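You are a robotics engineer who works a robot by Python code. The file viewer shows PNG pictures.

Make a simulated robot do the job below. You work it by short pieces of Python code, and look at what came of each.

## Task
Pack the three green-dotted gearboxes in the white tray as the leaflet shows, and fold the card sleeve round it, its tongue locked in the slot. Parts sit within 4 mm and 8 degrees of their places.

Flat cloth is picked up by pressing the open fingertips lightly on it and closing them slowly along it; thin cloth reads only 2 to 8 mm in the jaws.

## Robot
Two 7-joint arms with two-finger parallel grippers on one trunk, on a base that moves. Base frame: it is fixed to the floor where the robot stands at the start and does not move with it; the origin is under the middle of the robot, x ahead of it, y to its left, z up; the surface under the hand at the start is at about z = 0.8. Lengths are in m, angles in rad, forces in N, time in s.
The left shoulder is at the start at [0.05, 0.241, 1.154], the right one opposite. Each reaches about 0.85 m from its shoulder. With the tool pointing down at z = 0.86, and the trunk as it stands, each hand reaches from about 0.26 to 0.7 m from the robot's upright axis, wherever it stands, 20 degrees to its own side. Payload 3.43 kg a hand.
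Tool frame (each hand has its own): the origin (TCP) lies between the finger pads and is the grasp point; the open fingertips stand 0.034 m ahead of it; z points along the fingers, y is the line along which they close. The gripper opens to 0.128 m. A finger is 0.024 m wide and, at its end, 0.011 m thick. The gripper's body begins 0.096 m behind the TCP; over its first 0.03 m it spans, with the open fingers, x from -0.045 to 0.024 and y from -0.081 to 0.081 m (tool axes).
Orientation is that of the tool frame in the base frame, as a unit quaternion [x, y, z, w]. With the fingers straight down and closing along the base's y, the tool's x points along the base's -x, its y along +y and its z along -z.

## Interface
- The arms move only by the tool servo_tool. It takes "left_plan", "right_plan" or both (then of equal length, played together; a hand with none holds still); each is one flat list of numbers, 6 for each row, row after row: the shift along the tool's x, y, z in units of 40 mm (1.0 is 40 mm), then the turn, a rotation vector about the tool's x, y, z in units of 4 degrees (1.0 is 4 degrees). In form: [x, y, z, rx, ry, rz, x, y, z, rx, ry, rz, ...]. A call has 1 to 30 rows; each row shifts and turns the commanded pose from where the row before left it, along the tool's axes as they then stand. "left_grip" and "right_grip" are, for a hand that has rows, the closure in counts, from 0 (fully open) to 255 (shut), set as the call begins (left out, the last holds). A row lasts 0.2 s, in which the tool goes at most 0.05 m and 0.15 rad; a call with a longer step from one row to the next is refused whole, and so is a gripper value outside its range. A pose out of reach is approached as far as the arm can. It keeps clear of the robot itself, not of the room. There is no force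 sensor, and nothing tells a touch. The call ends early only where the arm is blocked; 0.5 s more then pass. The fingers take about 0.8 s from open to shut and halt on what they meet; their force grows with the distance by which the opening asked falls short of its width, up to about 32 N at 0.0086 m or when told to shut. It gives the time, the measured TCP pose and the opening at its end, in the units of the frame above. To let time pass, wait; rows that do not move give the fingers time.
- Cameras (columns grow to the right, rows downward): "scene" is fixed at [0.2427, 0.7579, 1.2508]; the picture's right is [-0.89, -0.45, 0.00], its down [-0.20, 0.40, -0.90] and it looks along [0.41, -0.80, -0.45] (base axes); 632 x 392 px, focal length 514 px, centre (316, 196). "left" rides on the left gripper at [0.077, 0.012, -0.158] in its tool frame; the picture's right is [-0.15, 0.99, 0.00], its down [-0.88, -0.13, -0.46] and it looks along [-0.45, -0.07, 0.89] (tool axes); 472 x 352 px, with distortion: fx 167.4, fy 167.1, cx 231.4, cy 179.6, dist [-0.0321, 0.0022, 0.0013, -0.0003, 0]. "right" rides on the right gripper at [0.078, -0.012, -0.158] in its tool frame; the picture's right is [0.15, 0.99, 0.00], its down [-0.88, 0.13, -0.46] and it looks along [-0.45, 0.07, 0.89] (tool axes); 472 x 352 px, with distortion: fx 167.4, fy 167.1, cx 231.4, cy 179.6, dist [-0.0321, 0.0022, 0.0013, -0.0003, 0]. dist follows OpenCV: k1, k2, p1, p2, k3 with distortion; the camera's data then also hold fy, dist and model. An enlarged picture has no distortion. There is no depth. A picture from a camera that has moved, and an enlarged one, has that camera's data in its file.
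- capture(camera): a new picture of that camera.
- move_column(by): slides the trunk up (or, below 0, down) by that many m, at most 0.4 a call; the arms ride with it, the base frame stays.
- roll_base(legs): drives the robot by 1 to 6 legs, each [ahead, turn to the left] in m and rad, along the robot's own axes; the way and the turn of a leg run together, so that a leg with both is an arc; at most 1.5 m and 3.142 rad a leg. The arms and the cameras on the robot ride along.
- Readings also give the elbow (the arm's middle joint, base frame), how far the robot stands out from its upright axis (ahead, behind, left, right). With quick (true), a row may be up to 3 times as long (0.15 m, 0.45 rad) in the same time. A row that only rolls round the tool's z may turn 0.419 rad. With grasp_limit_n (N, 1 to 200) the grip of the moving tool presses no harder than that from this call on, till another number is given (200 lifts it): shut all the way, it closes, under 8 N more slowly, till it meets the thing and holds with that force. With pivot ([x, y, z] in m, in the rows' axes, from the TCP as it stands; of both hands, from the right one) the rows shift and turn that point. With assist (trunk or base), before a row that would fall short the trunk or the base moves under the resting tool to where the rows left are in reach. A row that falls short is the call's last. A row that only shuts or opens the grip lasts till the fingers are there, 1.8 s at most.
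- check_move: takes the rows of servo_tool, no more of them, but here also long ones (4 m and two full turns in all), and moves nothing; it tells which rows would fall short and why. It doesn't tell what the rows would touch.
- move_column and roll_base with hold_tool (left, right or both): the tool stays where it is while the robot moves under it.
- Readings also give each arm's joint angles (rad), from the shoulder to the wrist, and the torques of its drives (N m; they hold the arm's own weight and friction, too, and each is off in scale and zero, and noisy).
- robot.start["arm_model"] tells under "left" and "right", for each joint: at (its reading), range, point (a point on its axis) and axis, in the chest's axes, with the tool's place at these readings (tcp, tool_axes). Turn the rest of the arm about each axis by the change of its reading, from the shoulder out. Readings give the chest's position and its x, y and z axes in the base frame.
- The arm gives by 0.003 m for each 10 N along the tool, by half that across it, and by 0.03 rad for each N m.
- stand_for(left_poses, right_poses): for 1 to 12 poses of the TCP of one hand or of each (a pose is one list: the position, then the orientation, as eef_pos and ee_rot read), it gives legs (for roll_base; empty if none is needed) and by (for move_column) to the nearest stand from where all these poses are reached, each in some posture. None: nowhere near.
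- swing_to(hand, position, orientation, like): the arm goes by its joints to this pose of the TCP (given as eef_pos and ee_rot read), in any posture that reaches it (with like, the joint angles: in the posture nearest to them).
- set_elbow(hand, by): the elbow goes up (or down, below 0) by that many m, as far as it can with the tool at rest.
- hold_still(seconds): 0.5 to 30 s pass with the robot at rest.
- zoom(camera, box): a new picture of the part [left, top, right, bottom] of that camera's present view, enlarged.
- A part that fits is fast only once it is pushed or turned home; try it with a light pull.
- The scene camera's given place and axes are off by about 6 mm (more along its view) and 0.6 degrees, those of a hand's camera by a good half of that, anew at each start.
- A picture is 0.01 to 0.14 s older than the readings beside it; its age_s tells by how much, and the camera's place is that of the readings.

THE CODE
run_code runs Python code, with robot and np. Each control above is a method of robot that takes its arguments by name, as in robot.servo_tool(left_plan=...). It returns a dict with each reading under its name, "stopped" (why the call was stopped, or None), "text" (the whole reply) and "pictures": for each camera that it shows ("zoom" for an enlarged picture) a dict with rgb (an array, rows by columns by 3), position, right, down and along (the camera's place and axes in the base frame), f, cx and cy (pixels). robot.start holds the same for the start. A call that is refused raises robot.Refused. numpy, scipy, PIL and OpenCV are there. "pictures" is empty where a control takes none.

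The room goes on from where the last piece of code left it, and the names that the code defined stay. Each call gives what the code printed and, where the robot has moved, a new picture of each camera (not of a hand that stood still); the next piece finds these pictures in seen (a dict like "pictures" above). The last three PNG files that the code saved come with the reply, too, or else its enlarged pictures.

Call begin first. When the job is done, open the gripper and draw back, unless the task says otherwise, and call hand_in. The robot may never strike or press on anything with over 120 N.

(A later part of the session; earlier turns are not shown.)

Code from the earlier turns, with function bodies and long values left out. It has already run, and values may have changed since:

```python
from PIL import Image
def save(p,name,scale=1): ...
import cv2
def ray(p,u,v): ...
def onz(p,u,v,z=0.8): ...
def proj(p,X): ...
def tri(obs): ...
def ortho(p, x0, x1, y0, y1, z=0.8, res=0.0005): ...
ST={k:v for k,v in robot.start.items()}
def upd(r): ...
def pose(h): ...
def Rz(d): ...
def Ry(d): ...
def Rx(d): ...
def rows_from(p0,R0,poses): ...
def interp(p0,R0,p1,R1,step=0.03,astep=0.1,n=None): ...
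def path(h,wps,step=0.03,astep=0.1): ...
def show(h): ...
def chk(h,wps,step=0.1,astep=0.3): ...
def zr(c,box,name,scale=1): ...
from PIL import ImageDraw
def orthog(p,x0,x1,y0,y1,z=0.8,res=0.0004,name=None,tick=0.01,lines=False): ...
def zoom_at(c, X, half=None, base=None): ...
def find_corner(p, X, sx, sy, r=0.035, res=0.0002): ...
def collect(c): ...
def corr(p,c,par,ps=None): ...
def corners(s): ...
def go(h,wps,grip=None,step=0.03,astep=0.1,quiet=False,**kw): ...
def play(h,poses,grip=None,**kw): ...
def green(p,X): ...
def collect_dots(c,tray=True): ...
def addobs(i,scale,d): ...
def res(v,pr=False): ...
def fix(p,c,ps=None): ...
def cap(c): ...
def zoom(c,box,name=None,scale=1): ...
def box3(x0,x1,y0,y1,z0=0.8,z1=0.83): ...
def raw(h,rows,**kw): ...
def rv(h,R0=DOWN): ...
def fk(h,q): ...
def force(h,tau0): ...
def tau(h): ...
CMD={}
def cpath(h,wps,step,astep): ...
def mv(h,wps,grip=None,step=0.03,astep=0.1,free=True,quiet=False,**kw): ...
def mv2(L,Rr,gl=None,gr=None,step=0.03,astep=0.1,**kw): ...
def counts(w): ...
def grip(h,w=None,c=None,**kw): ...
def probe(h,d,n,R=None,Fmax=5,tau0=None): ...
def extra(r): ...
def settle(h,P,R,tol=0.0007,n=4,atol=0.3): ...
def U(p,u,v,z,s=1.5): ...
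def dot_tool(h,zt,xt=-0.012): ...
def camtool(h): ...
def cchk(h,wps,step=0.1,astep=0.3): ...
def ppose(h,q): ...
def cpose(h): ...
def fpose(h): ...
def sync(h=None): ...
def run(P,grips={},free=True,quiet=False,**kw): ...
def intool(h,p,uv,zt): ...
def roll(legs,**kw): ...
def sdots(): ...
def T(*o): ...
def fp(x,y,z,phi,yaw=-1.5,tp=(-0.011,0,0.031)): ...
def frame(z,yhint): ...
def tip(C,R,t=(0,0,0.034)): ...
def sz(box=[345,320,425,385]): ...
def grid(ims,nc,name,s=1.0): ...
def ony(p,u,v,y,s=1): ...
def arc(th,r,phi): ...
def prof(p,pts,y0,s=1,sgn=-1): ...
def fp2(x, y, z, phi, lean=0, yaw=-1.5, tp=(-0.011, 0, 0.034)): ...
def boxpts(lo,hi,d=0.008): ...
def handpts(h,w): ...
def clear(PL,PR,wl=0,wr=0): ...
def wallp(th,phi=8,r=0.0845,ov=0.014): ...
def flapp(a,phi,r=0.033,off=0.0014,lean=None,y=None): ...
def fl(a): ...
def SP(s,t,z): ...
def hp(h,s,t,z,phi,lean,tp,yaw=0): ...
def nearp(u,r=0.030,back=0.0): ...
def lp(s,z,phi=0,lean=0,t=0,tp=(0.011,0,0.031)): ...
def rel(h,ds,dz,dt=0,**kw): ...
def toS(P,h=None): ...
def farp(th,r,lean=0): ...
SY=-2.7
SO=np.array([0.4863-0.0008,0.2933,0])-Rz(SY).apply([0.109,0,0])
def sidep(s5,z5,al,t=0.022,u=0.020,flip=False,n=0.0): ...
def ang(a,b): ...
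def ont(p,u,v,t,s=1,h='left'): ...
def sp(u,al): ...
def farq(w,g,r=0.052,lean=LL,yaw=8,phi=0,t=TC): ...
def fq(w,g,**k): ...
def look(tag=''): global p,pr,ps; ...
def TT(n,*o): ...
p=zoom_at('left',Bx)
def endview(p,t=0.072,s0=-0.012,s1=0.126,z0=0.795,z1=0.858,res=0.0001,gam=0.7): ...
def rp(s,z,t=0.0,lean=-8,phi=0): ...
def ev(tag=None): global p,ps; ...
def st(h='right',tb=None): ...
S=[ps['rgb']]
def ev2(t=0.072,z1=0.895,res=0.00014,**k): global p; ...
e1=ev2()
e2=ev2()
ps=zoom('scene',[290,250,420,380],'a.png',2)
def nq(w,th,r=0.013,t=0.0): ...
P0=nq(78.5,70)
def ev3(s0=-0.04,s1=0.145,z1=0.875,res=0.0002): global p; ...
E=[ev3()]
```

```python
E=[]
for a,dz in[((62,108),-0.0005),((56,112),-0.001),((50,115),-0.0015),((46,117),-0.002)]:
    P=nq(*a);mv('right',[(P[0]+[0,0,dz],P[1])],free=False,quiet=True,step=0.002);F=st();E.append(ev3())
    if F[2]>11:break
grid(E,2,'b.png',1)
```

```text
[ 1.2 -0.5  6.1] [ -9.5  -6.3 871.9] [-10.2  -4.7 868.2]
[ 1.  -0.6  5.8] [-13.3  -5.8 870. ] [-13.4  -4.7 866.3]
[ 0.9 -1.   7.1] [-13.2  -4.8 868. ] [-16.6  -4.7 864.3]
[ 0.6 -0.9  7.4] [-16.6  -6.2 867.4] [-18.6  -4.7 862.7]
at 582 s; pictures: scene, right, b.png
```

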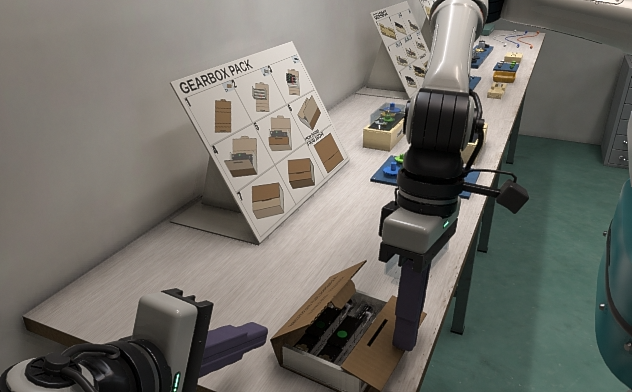

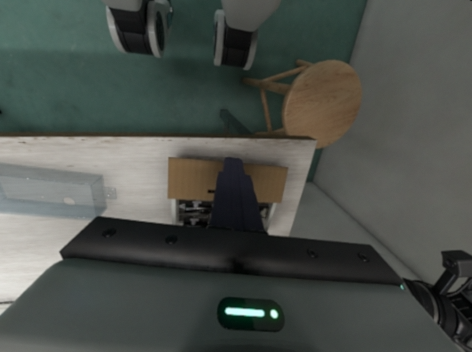

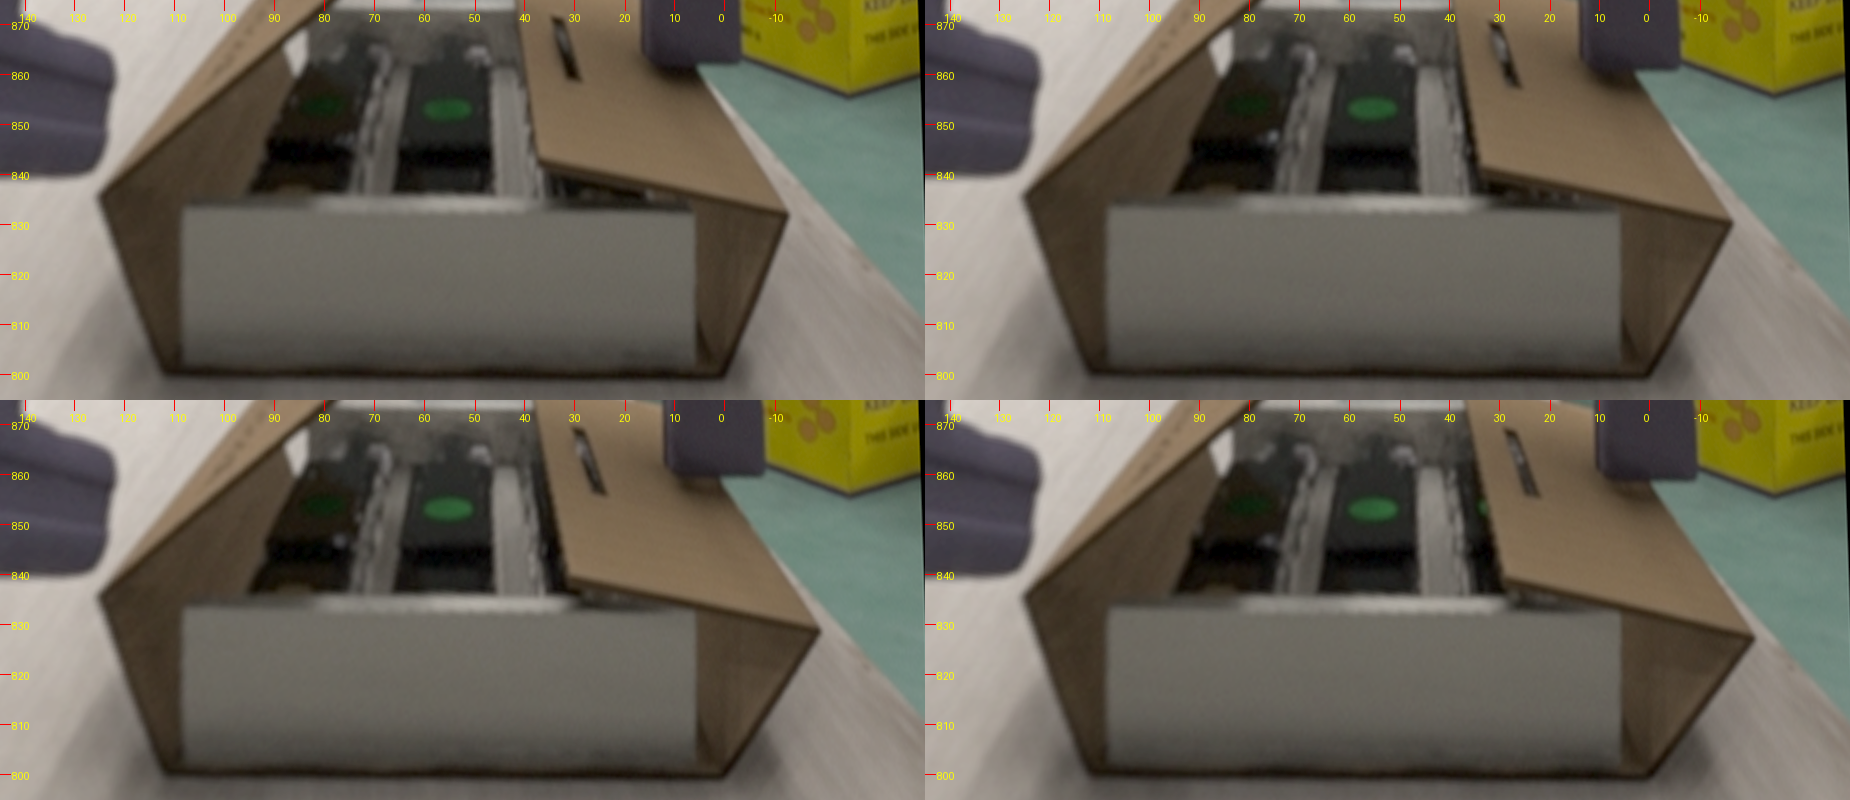

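```python
E=[]
for ds,dz in[(-0.0018,-0.0013),(-0.0016,-0.0013)]:
    rel('right',ds,dz);F=st();E.append(ev3())
rel('right',0.004,0.006);rel('right',0.004,0.005);st();E.append(ev3())
rel('right',0.0,0.006);rel('right',0.0,0.015,step=0.005);E.append(ev3())
grid(E,2,'b.png',1)
```

```text
[0.4 0.6 7. ] [-18.   -5.4 866.6] [-20.4  -4.7 861.4]
[-0.4 -0.5  6.7] [-21.6  -6.4 864.9] [-22.   -4.7 860.1]
[-0.4 -0.5 -0. ] [-14.2  -5.3 872.7] [-14.   -4.7 871.1]
at 588 s; pictures: scene, right, b.png
```

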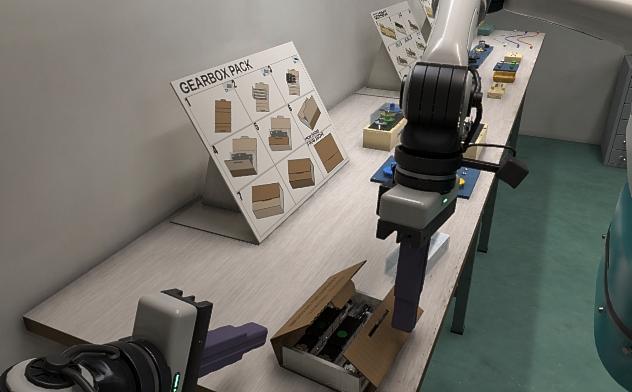

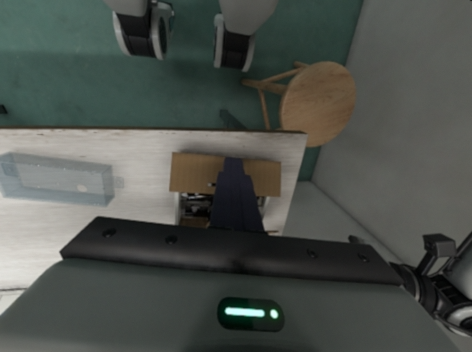

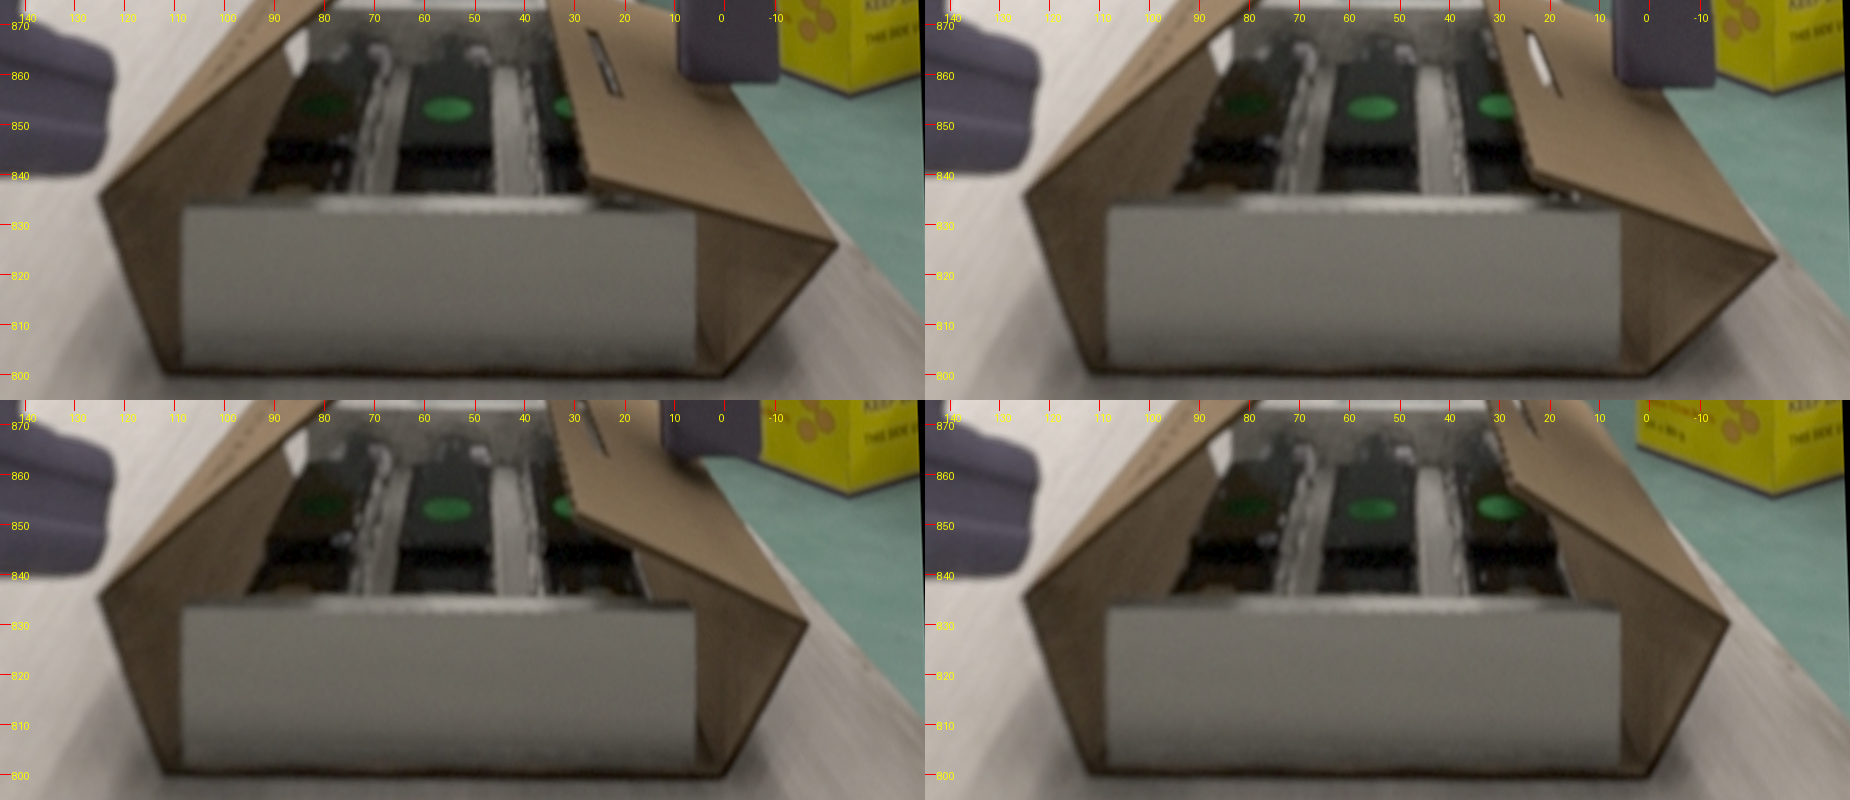

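```python
def fq2(w,th,r=0.014,t=0.0,dz=0):
    al=np.radians(180-w-th);w=np.radians(w)
    C4=np.array([0.1107,0.80135])+0.0368*np.array([np.cos(w),np.sin(w)])
    Q=C4+r*np.array([-np.cos(al),np.sin(al)])+0.0043*np.array([np.sin(al),np.cos(al)])
    return rp(Q[0]+0.009+0.0008,Q[1]-0.0022+dz,t)
P0=fq2(69.6,69.6)
print(clear(CMD['left'],P0),clear(CMD['left'],fq2(34,123)))
mv('right',[rp(-0.012,0.915),rp(0.135,0.915),(P0[0]+[0.004,0,0.015],P0[1])],quiet=True)
mv('right',[(P0[0]+[0.0015,0,0.002],P0[1])],quiet=True,step=0.005)
t0=tau('right')
def ev4(): return ev3(s0=-0.025,s1=0.16,z1=0.89)
E=[ev4()]
for a,dz in[((66,80),-0.0005),((62,93),-0.001),((55,106),-0.0015)]:
    mv('right',[fq2(*a,dz=dz)],free=False,quiet=True,step=0.002);st();E.append(ev4())
grid(E,2,'b.png',1)
```

```text
0.078 0.077
[ 0.5 -0.7  1.4] [126.8  -3.6 878.5] [126.3  -4.7 877.3]
[-0.2 -2.4  5.2] [125.6  -2.8 876.7] [126.9  -4.7 874.1]
[ 0.1 -2.   6.7] [129.4  -2.3 874.5] [129.8  -4.7 870.1]
at 594 s; pictures: scene, right, b.png
```

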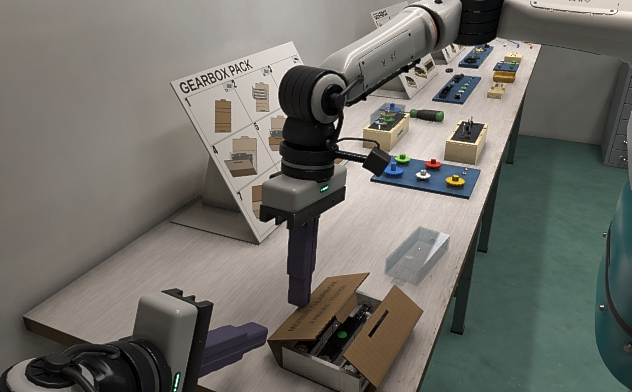

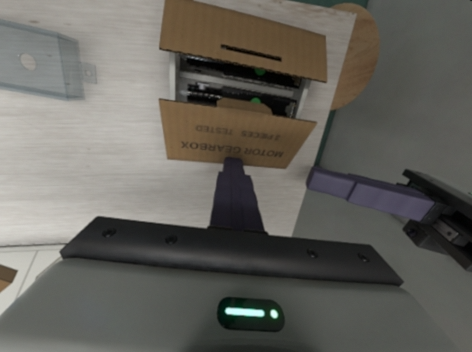

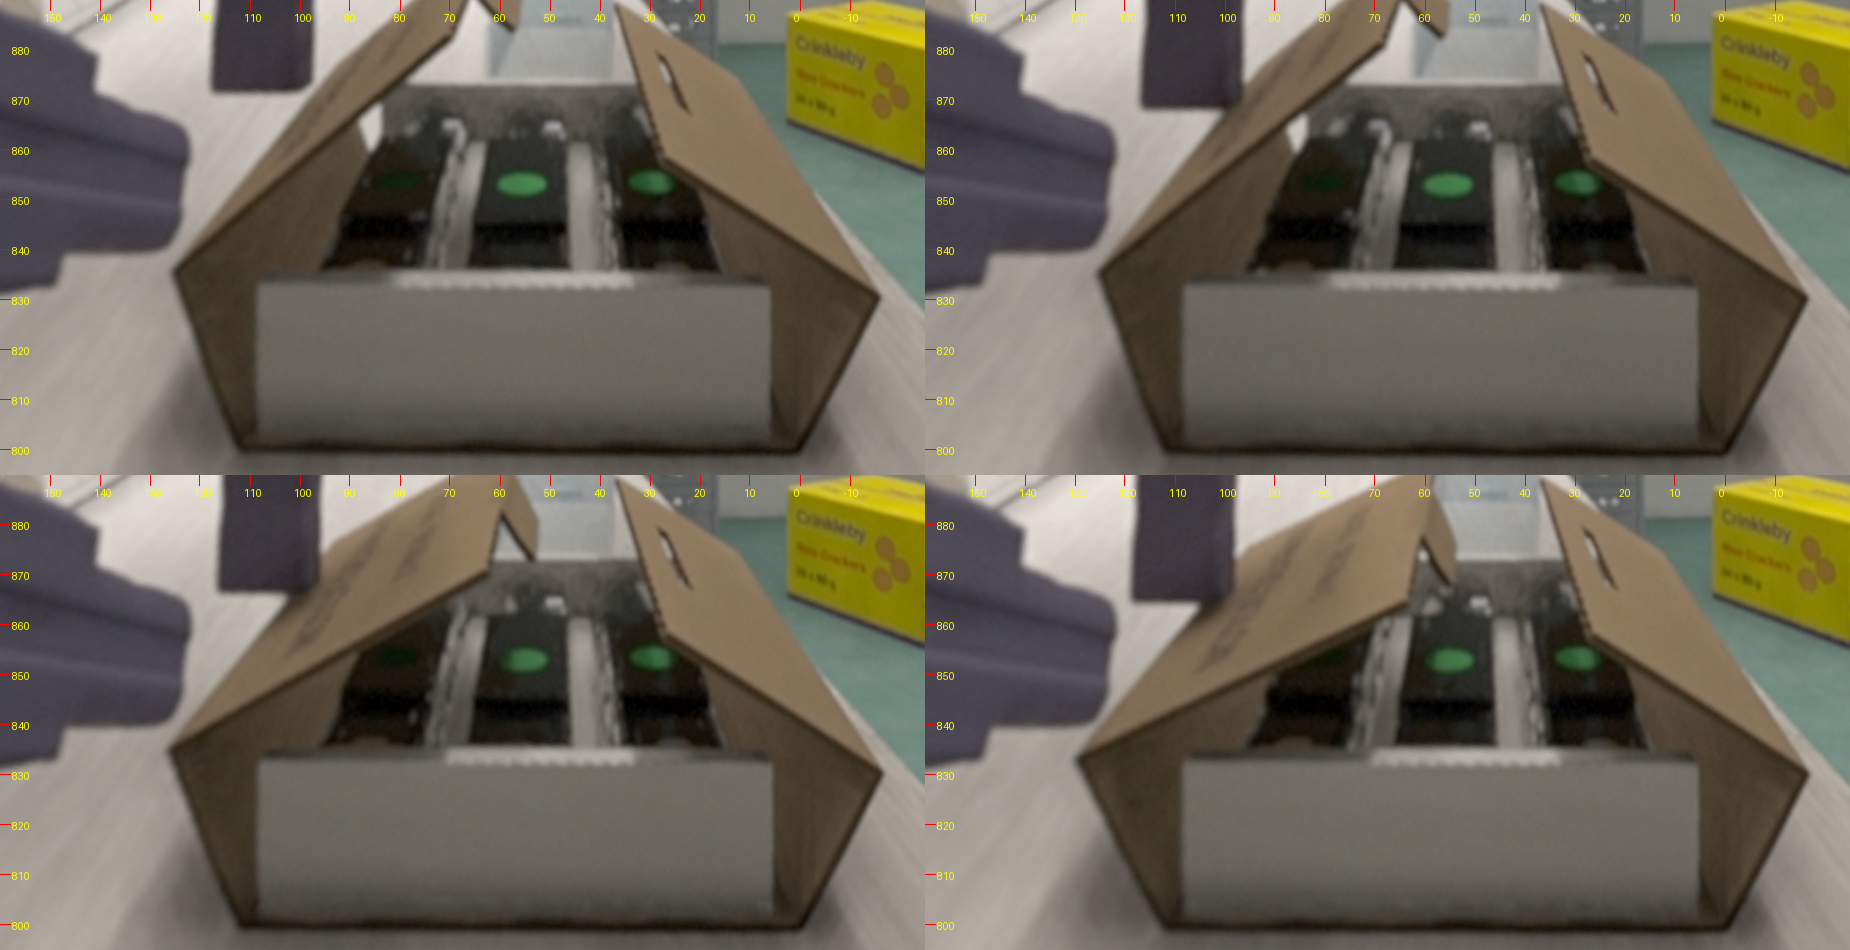

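```python
E=[]
for a,dz in[((51,110),-0.0025),((47,114),-0.003),((43,117),-0.003),((39,120),-0.003)]:
    mv('right',[fq2(*a,dz=dz)],free=False,quiet=True,step=0.002);F=st();E.append(ev4())
    if F[2]>12:break
grid(E,2,'b.png',1)
```

```text
[ 0.5 -1.1  7.4] [131.6  -2.9 872.9] [131.8  -4.7 867.5]
[ 0.9 -1.   8. ] [133.2  -4.6 869. ] [133.8  -4.7 865.4]
[1.2 0.3 8. ] [135.3  -1.8 867.8] [135.7  -4.7 863.7]
[1.8 0.8 7.4] [138.5  -3.3 866.9] [137.6  -4.7 862. ]
at 596 s; pictures: scene, right, b.png
```

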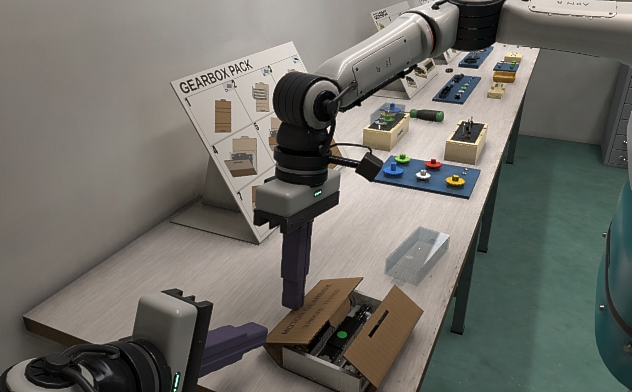

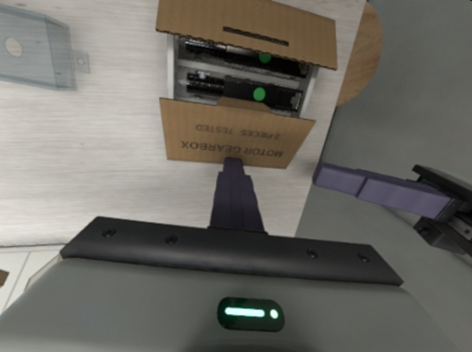

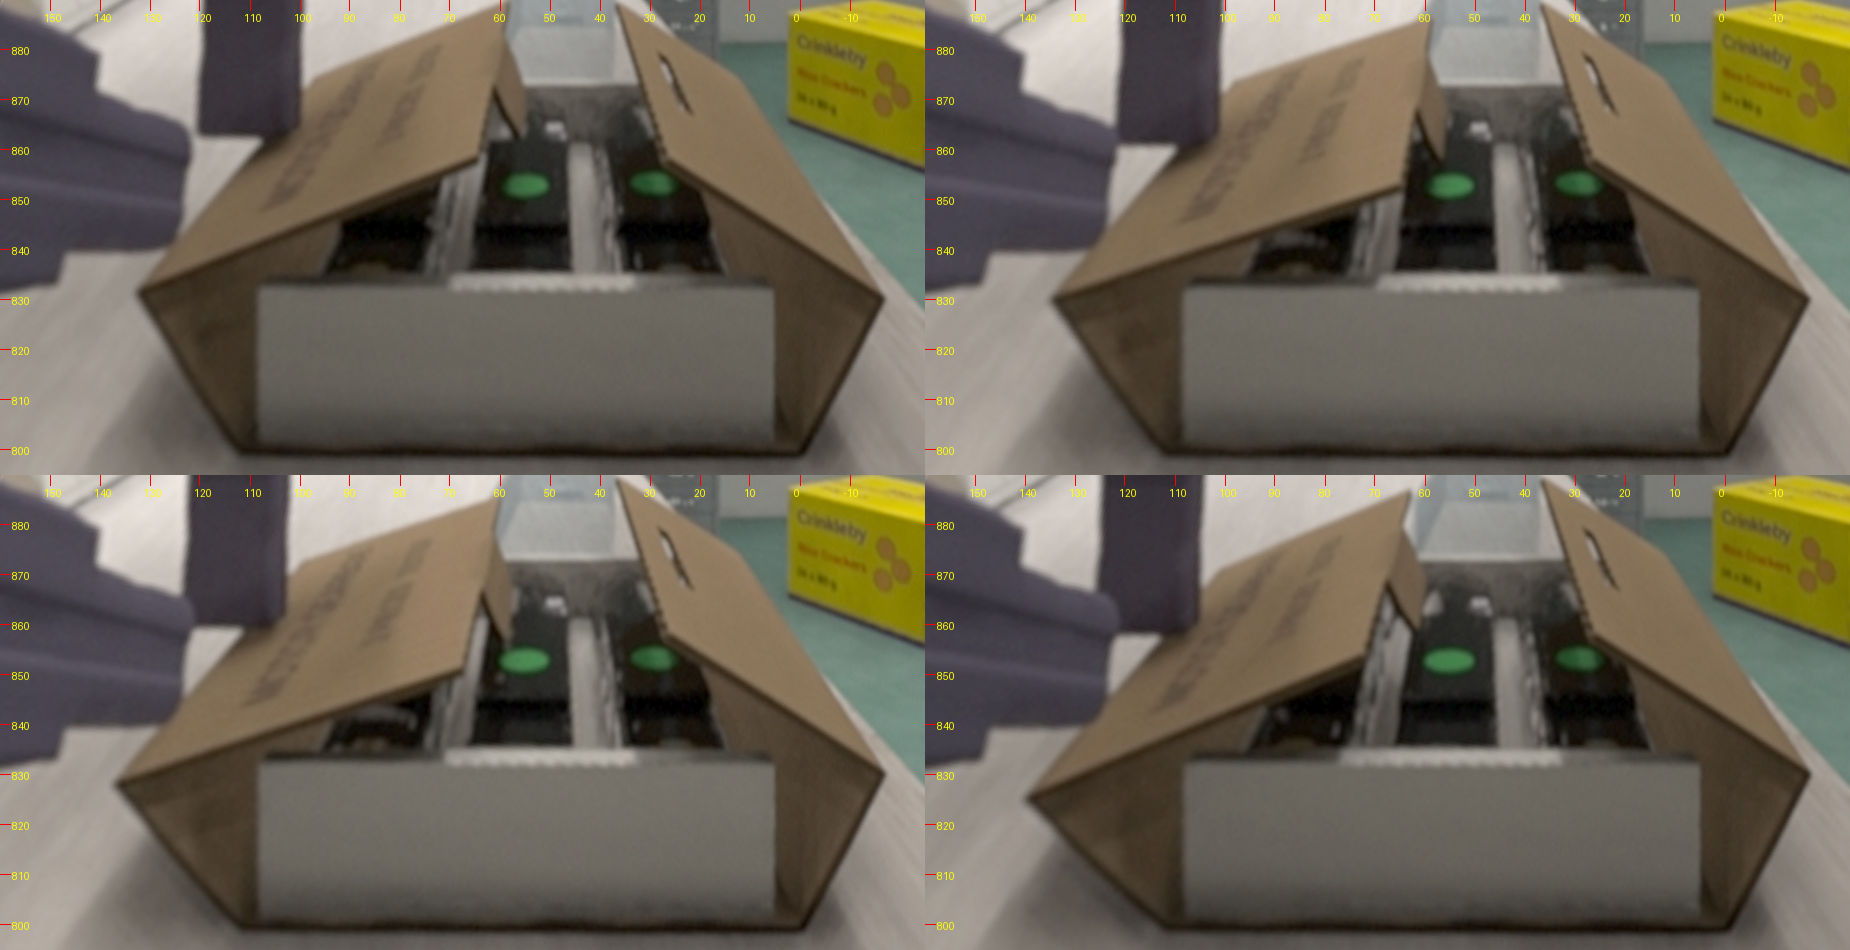

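```python
E=[]
for ds,dz in[(0.0008,-0.0016),(0.0008,-0.0014),(0.0008,-0.0014),(0.0008,-0.0014)]:
    rel('right',ds,dz);F=st();E.append(ev4())
    if F[2]>12:break
grid(E,2,'b.png',1)
```

```text
[2.4 0.3 8.3] [139.7  -4.1 865. ] [138.4  -4.7 860.4]
[ 3.1 -0.3  8.2] [140.9  -3.4 863.7] [139.2  -4.7 859. ]
[ 3.3 -0.2  8. ] [141.5  -2.6 862.1] [140.   -4.7 857.6]
[ 1.7 -0.1  4.3] [141.6  -0.8 860. ] [140.8  -4.7 856.2]
at 599 s; pictures: scene, right, b.png
```

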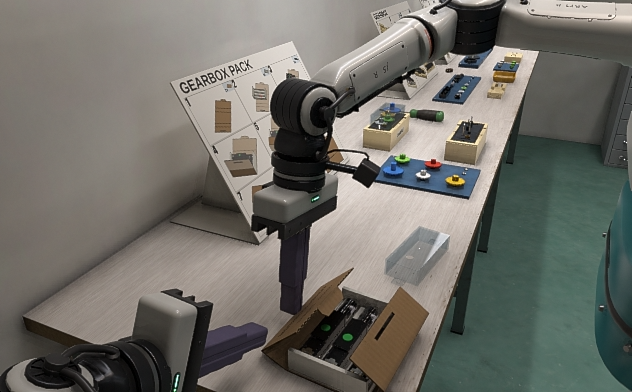

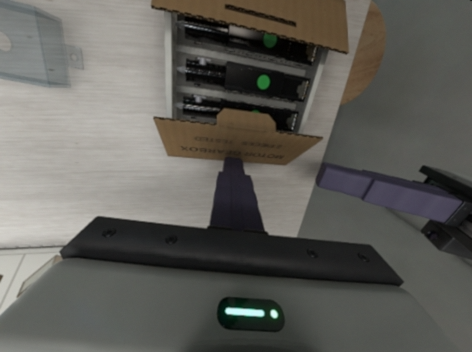

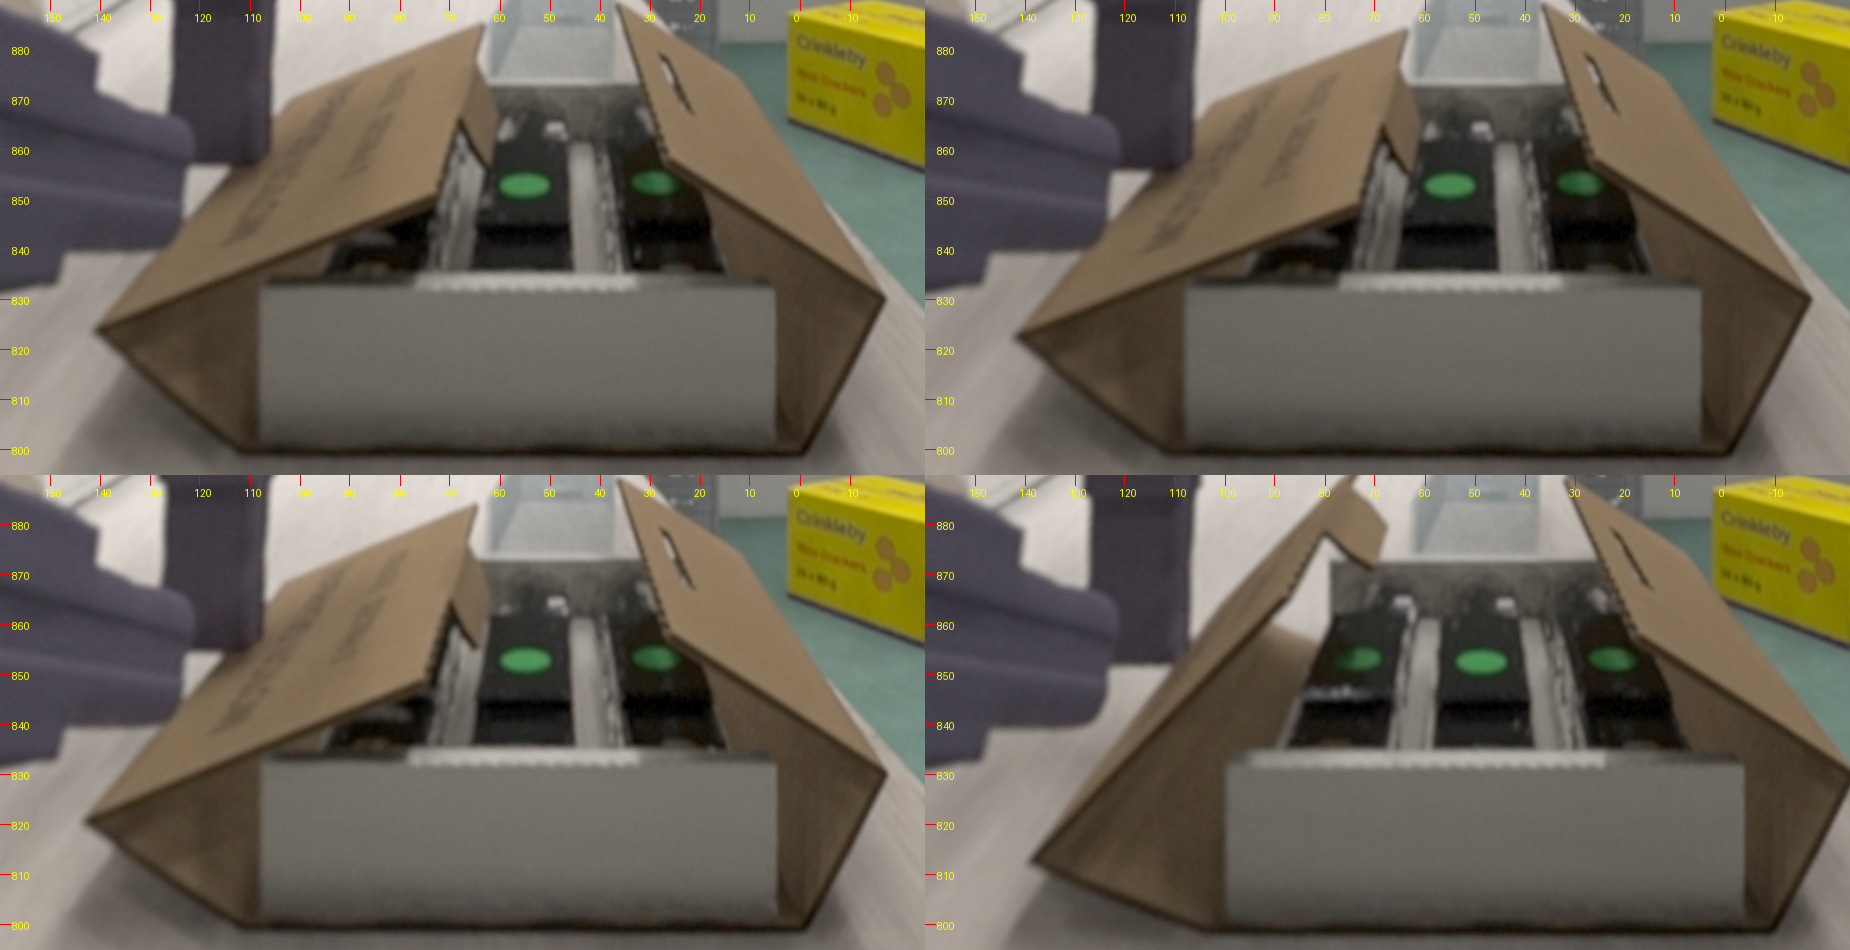

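```python
rel('right',-0.001,0.008);rel('right',-0.002,0.008);rel('right',0.003,0.012,step=0.004);rel('right',0.01,0.03,step=0.01)
e=ev3(s0=-0.04,s1=0.145,z1=0.91,res=0.00012)
save(e,'b.png',1)
ps=zoom('scene',[265,250,435,392],'a.png',2)
```

```text
at 604 s; pictures: scene, right, b.png, a.png
```

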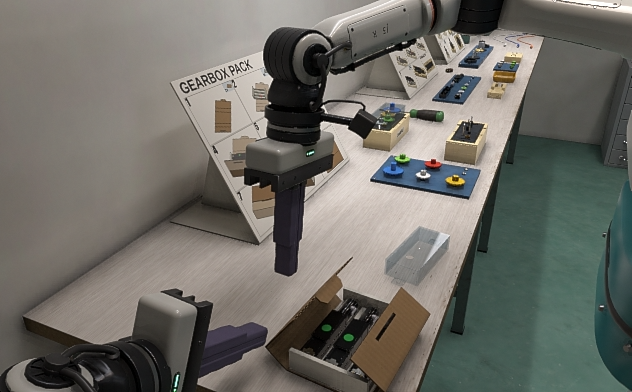

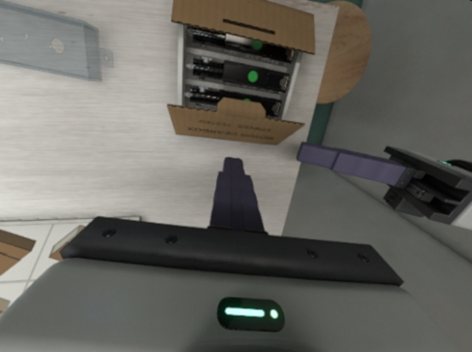

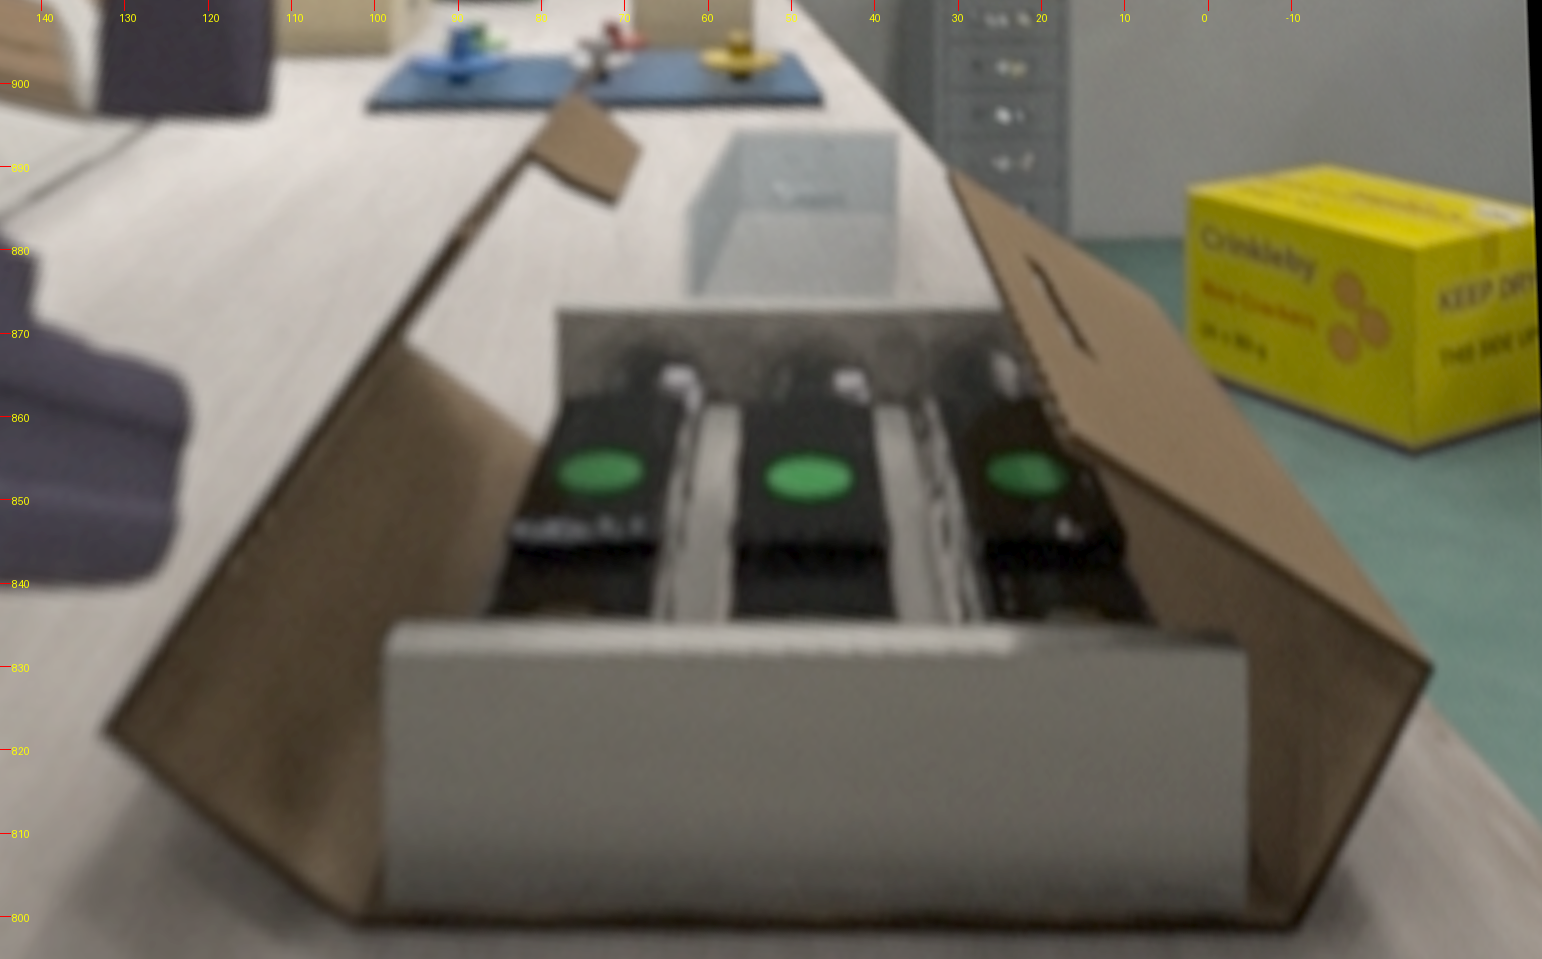

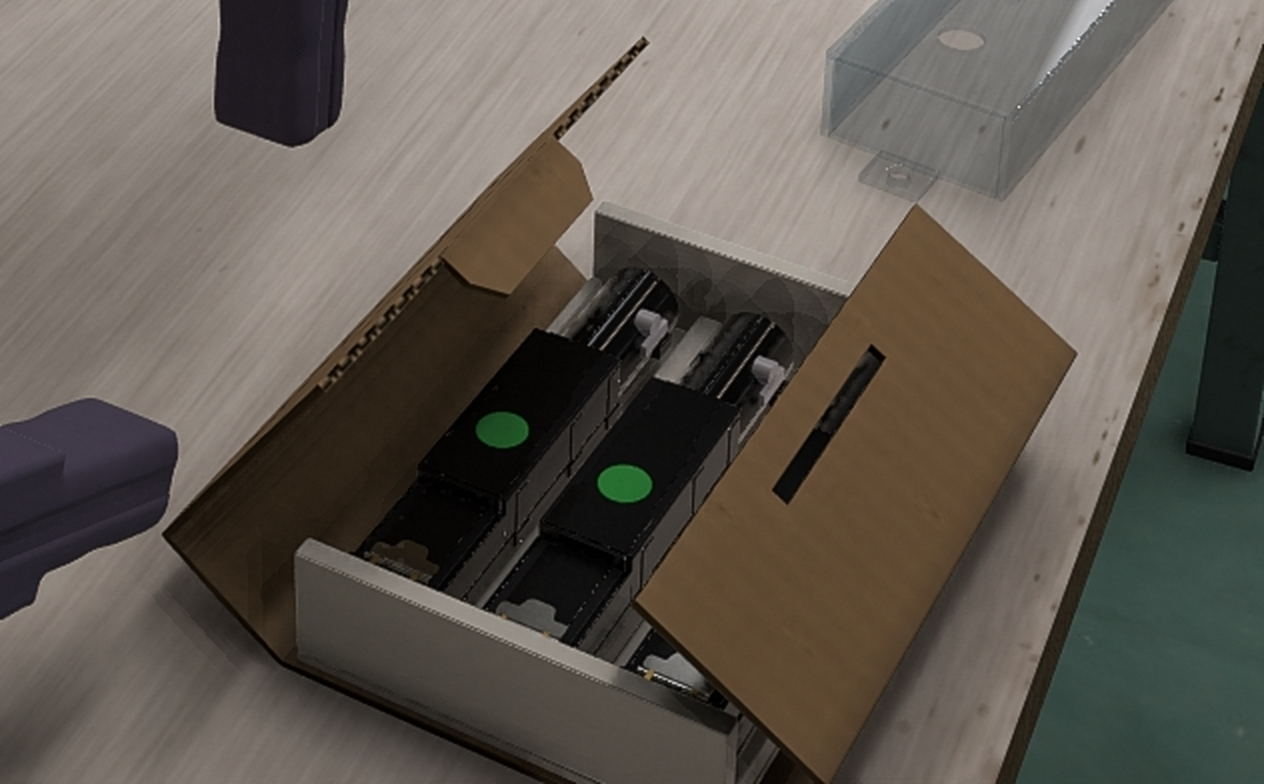

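```python
mv('right',[rp(0.135,0.905,t=0.01,lean=0,phi=0)],quiet=True)
Bx=[SP(s,t,0.83) for s in(-0.03,0.135) for t in(-0.085,0.085)]
pr=zoom_at('right',Bx);save(pr,'c.png',2)
def topview(p,z,s0=-0.04,s1=0.14,t0_=-0.095,t1=0.095,res=0.00016,gam=0.75):
    ss=np.arange(s1,s0,-res);ts=np.arange(t1,t0_,-res)
    SS,TT_=np.meshgrid(ss,ts,indexing='ij')
    P=SO+Rz(SY).apply(np.stack([SS.ravel(),TT_.ravel(),np.full(SS.size,z)],1))
    uv=proj(p,P).astype(np.float32)
    im=cv2.remap(p['rgb'],uv[:,0].reshape(SS.shape),uv[:,1].reshape(SS.shape),cv2.INTER_CUBIC)
    im=Image.fromarray((255*(im/255.)**gam).astype(np.uint8));d=ImageDraw.Draw(im)
    for s in np.arange(np.ceil(s0*100)/100,s1,0.01):
        v=(s1-s)/res;d.line([(0,v),(10,v)],fill=(255,0,0));d.text((12,v-5),'%d'%round(s*1000),fill=(255,255,0))
    for t in np.arange(np.ceil(t0_*100)/100,t1,0.01):
        u=(t1-t)/res;d.line([(u,0),(u,10)],fill=(255,0,0));d.text((u-6,12),'%d'%round(t*1000),fill=(255,255,0))
    return np.array(im)
save(topview(pr,0.8320),'b.png',1);print(toS(pr['position']))
```

```text
[ 0.0558 -0.0035  1.0932]
at 604 s; pictures: scene, right, c.png, b.png
```

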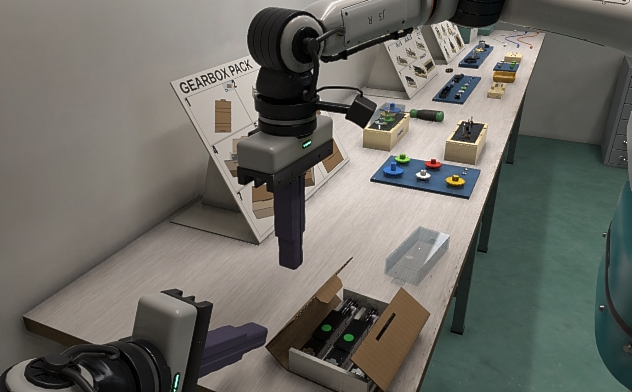

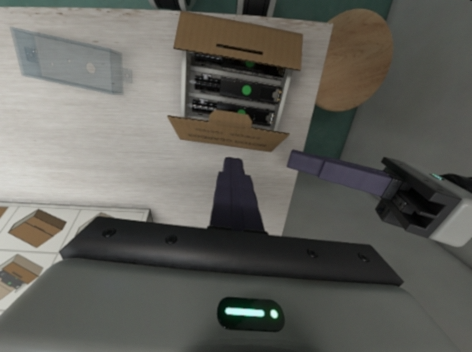

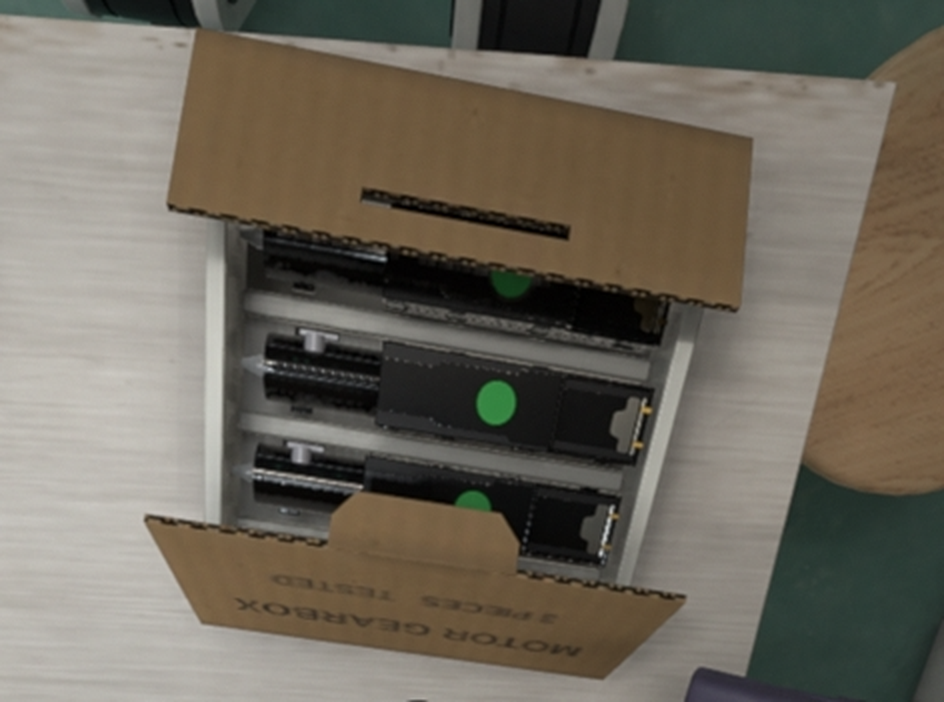

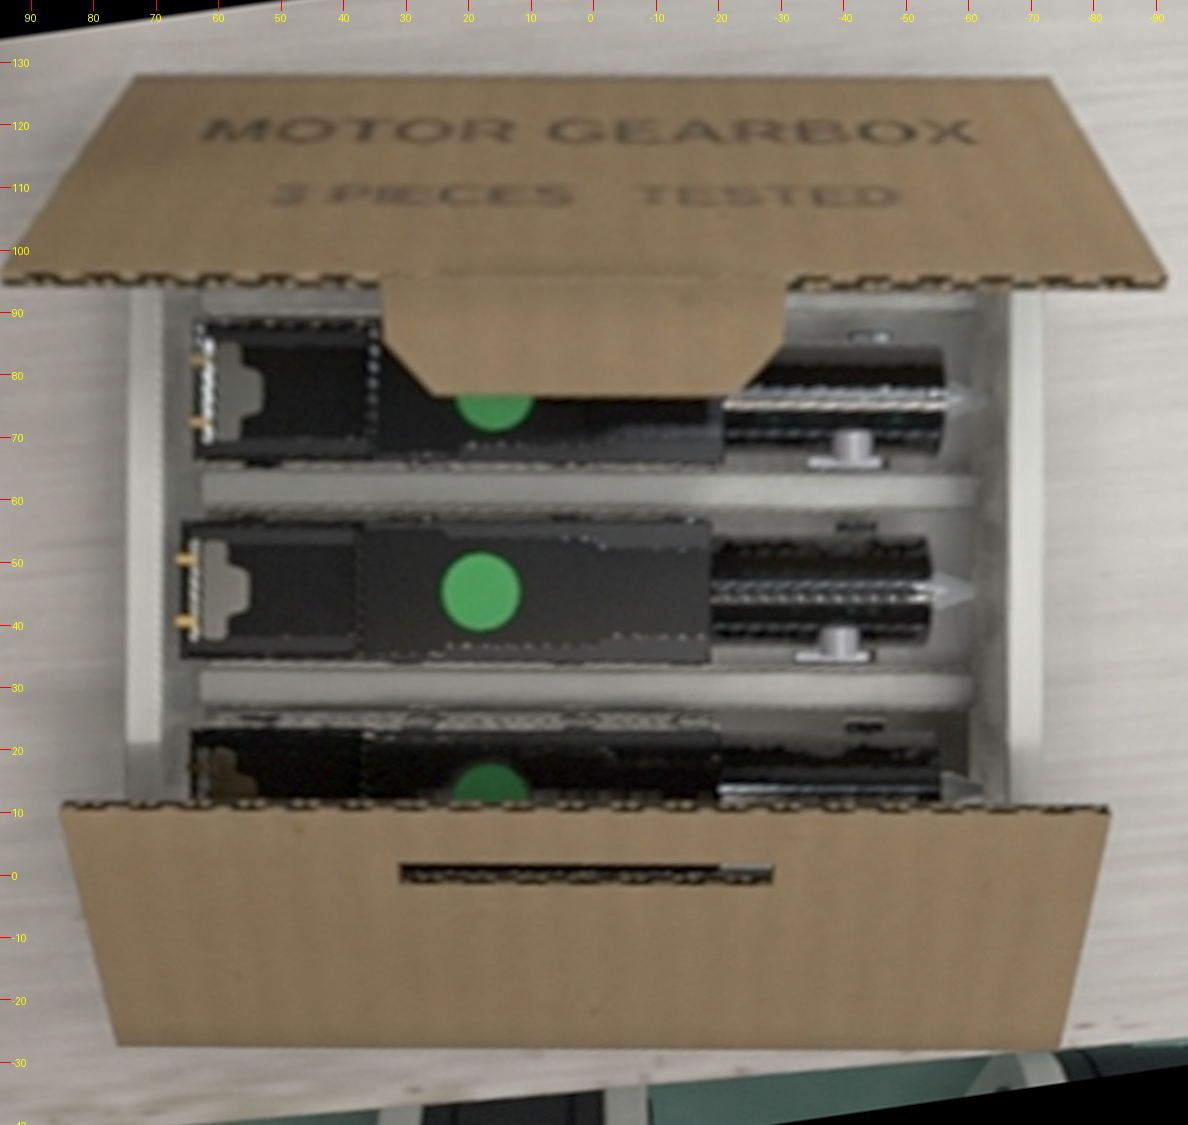

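```python
SO=np.array(SO)+Rz(SY).apply([-0.0103,0.0015,0]);print(SO)
def nw(w,t=0.03):
    a=np.radians(w);K=np.array([0.0016,0.80135])+0.0333*np.array([-np.cos(a),np.sin(a)])
    return rp(K[0]-0.0016-0.0123+0.0014,K[1]-0.011,t)
def fw(w,t=0.03,lean=45,yaw=0):
    a=np.radians(w);K=np.array([0.1107,0.80135])+0.0368*np.array([np.cos(a),np.sin(a)])
    return hp('left',K[0]+0.0016+0.0123-0.0008,t,K[1]-0.006,0,lean,(0,0,0.034),yaw)
for lean in(50,45,38):
    A=fw(37.5,lean=lean);A0=(A[0]+[0.012,0.0,0.05],A[1]);A1=(A[0]+[0.012,0,0],A[1])
    print(lean,end=' ');r=cchk('left',[(CMD['left'][0]+[0.01,0,0.03],None),A0,A1,A,fw(65,lean=lean),fw(93,lean=lean)])
    print([clear(fw(a,lean=lean),nw(b)) for a,b in[(37.5,62),(65,89),(93,89)]],round((A[0]+A[1].apply(handpts('left',0)))[:,2].min(),4))
```

```text
[0.3664 0.3004 0.    ]
50 every row is in reach
[0.072, 0.065, 0.062] 0.8093
45 every row is in reach
[0.06, 0.053, 0.054] 0.81
38 every row is in reach
[0.045, 0.037, 0.038] 0.811
at 604 s; pictures: scene
```

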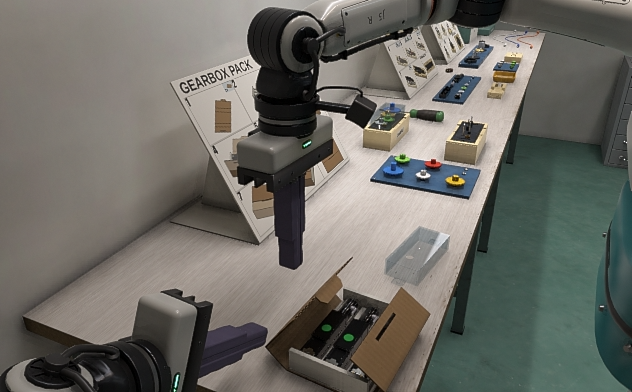

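```python
B=nw(61.7);off=Rz(SY).apply([1,0,0])
wr=[rp(0.14,0.925,t=0.01),rp(-0.04,0.925,t=0.03),(B[0]-0.008*off+[0,0,0.03],B[1]),(B[0]-0.005*off,B[1])]
r=cchk('right',wr)
mv('right',wr,quiet=True)
A=fw(37.5,lean=50)
mv('left',[(CMD['left'][0]+[0.015,0,0.03],None),(A[0]+0.014*off+[0,0,0.05],A[1]),(A[0]+0.010*off+[0,0,0.01],A[1]),(A[0]+0.005*off,A[1])],quiet=True,step=0.015)
t0=tau('right');tl=tau('left')
def ev5(): return ev3(s0=-0.04,s1=0.16,z1=0.88)
save(ev5(),'b.png',1.5);print(ST['left_joint angles'])
```

```text
every row is in reach
[0.635, 0.642, -0.592, 1.463, -1.494, 1.403, -2.787]
at 611 s; pictures: scene, right, left, b.png
```

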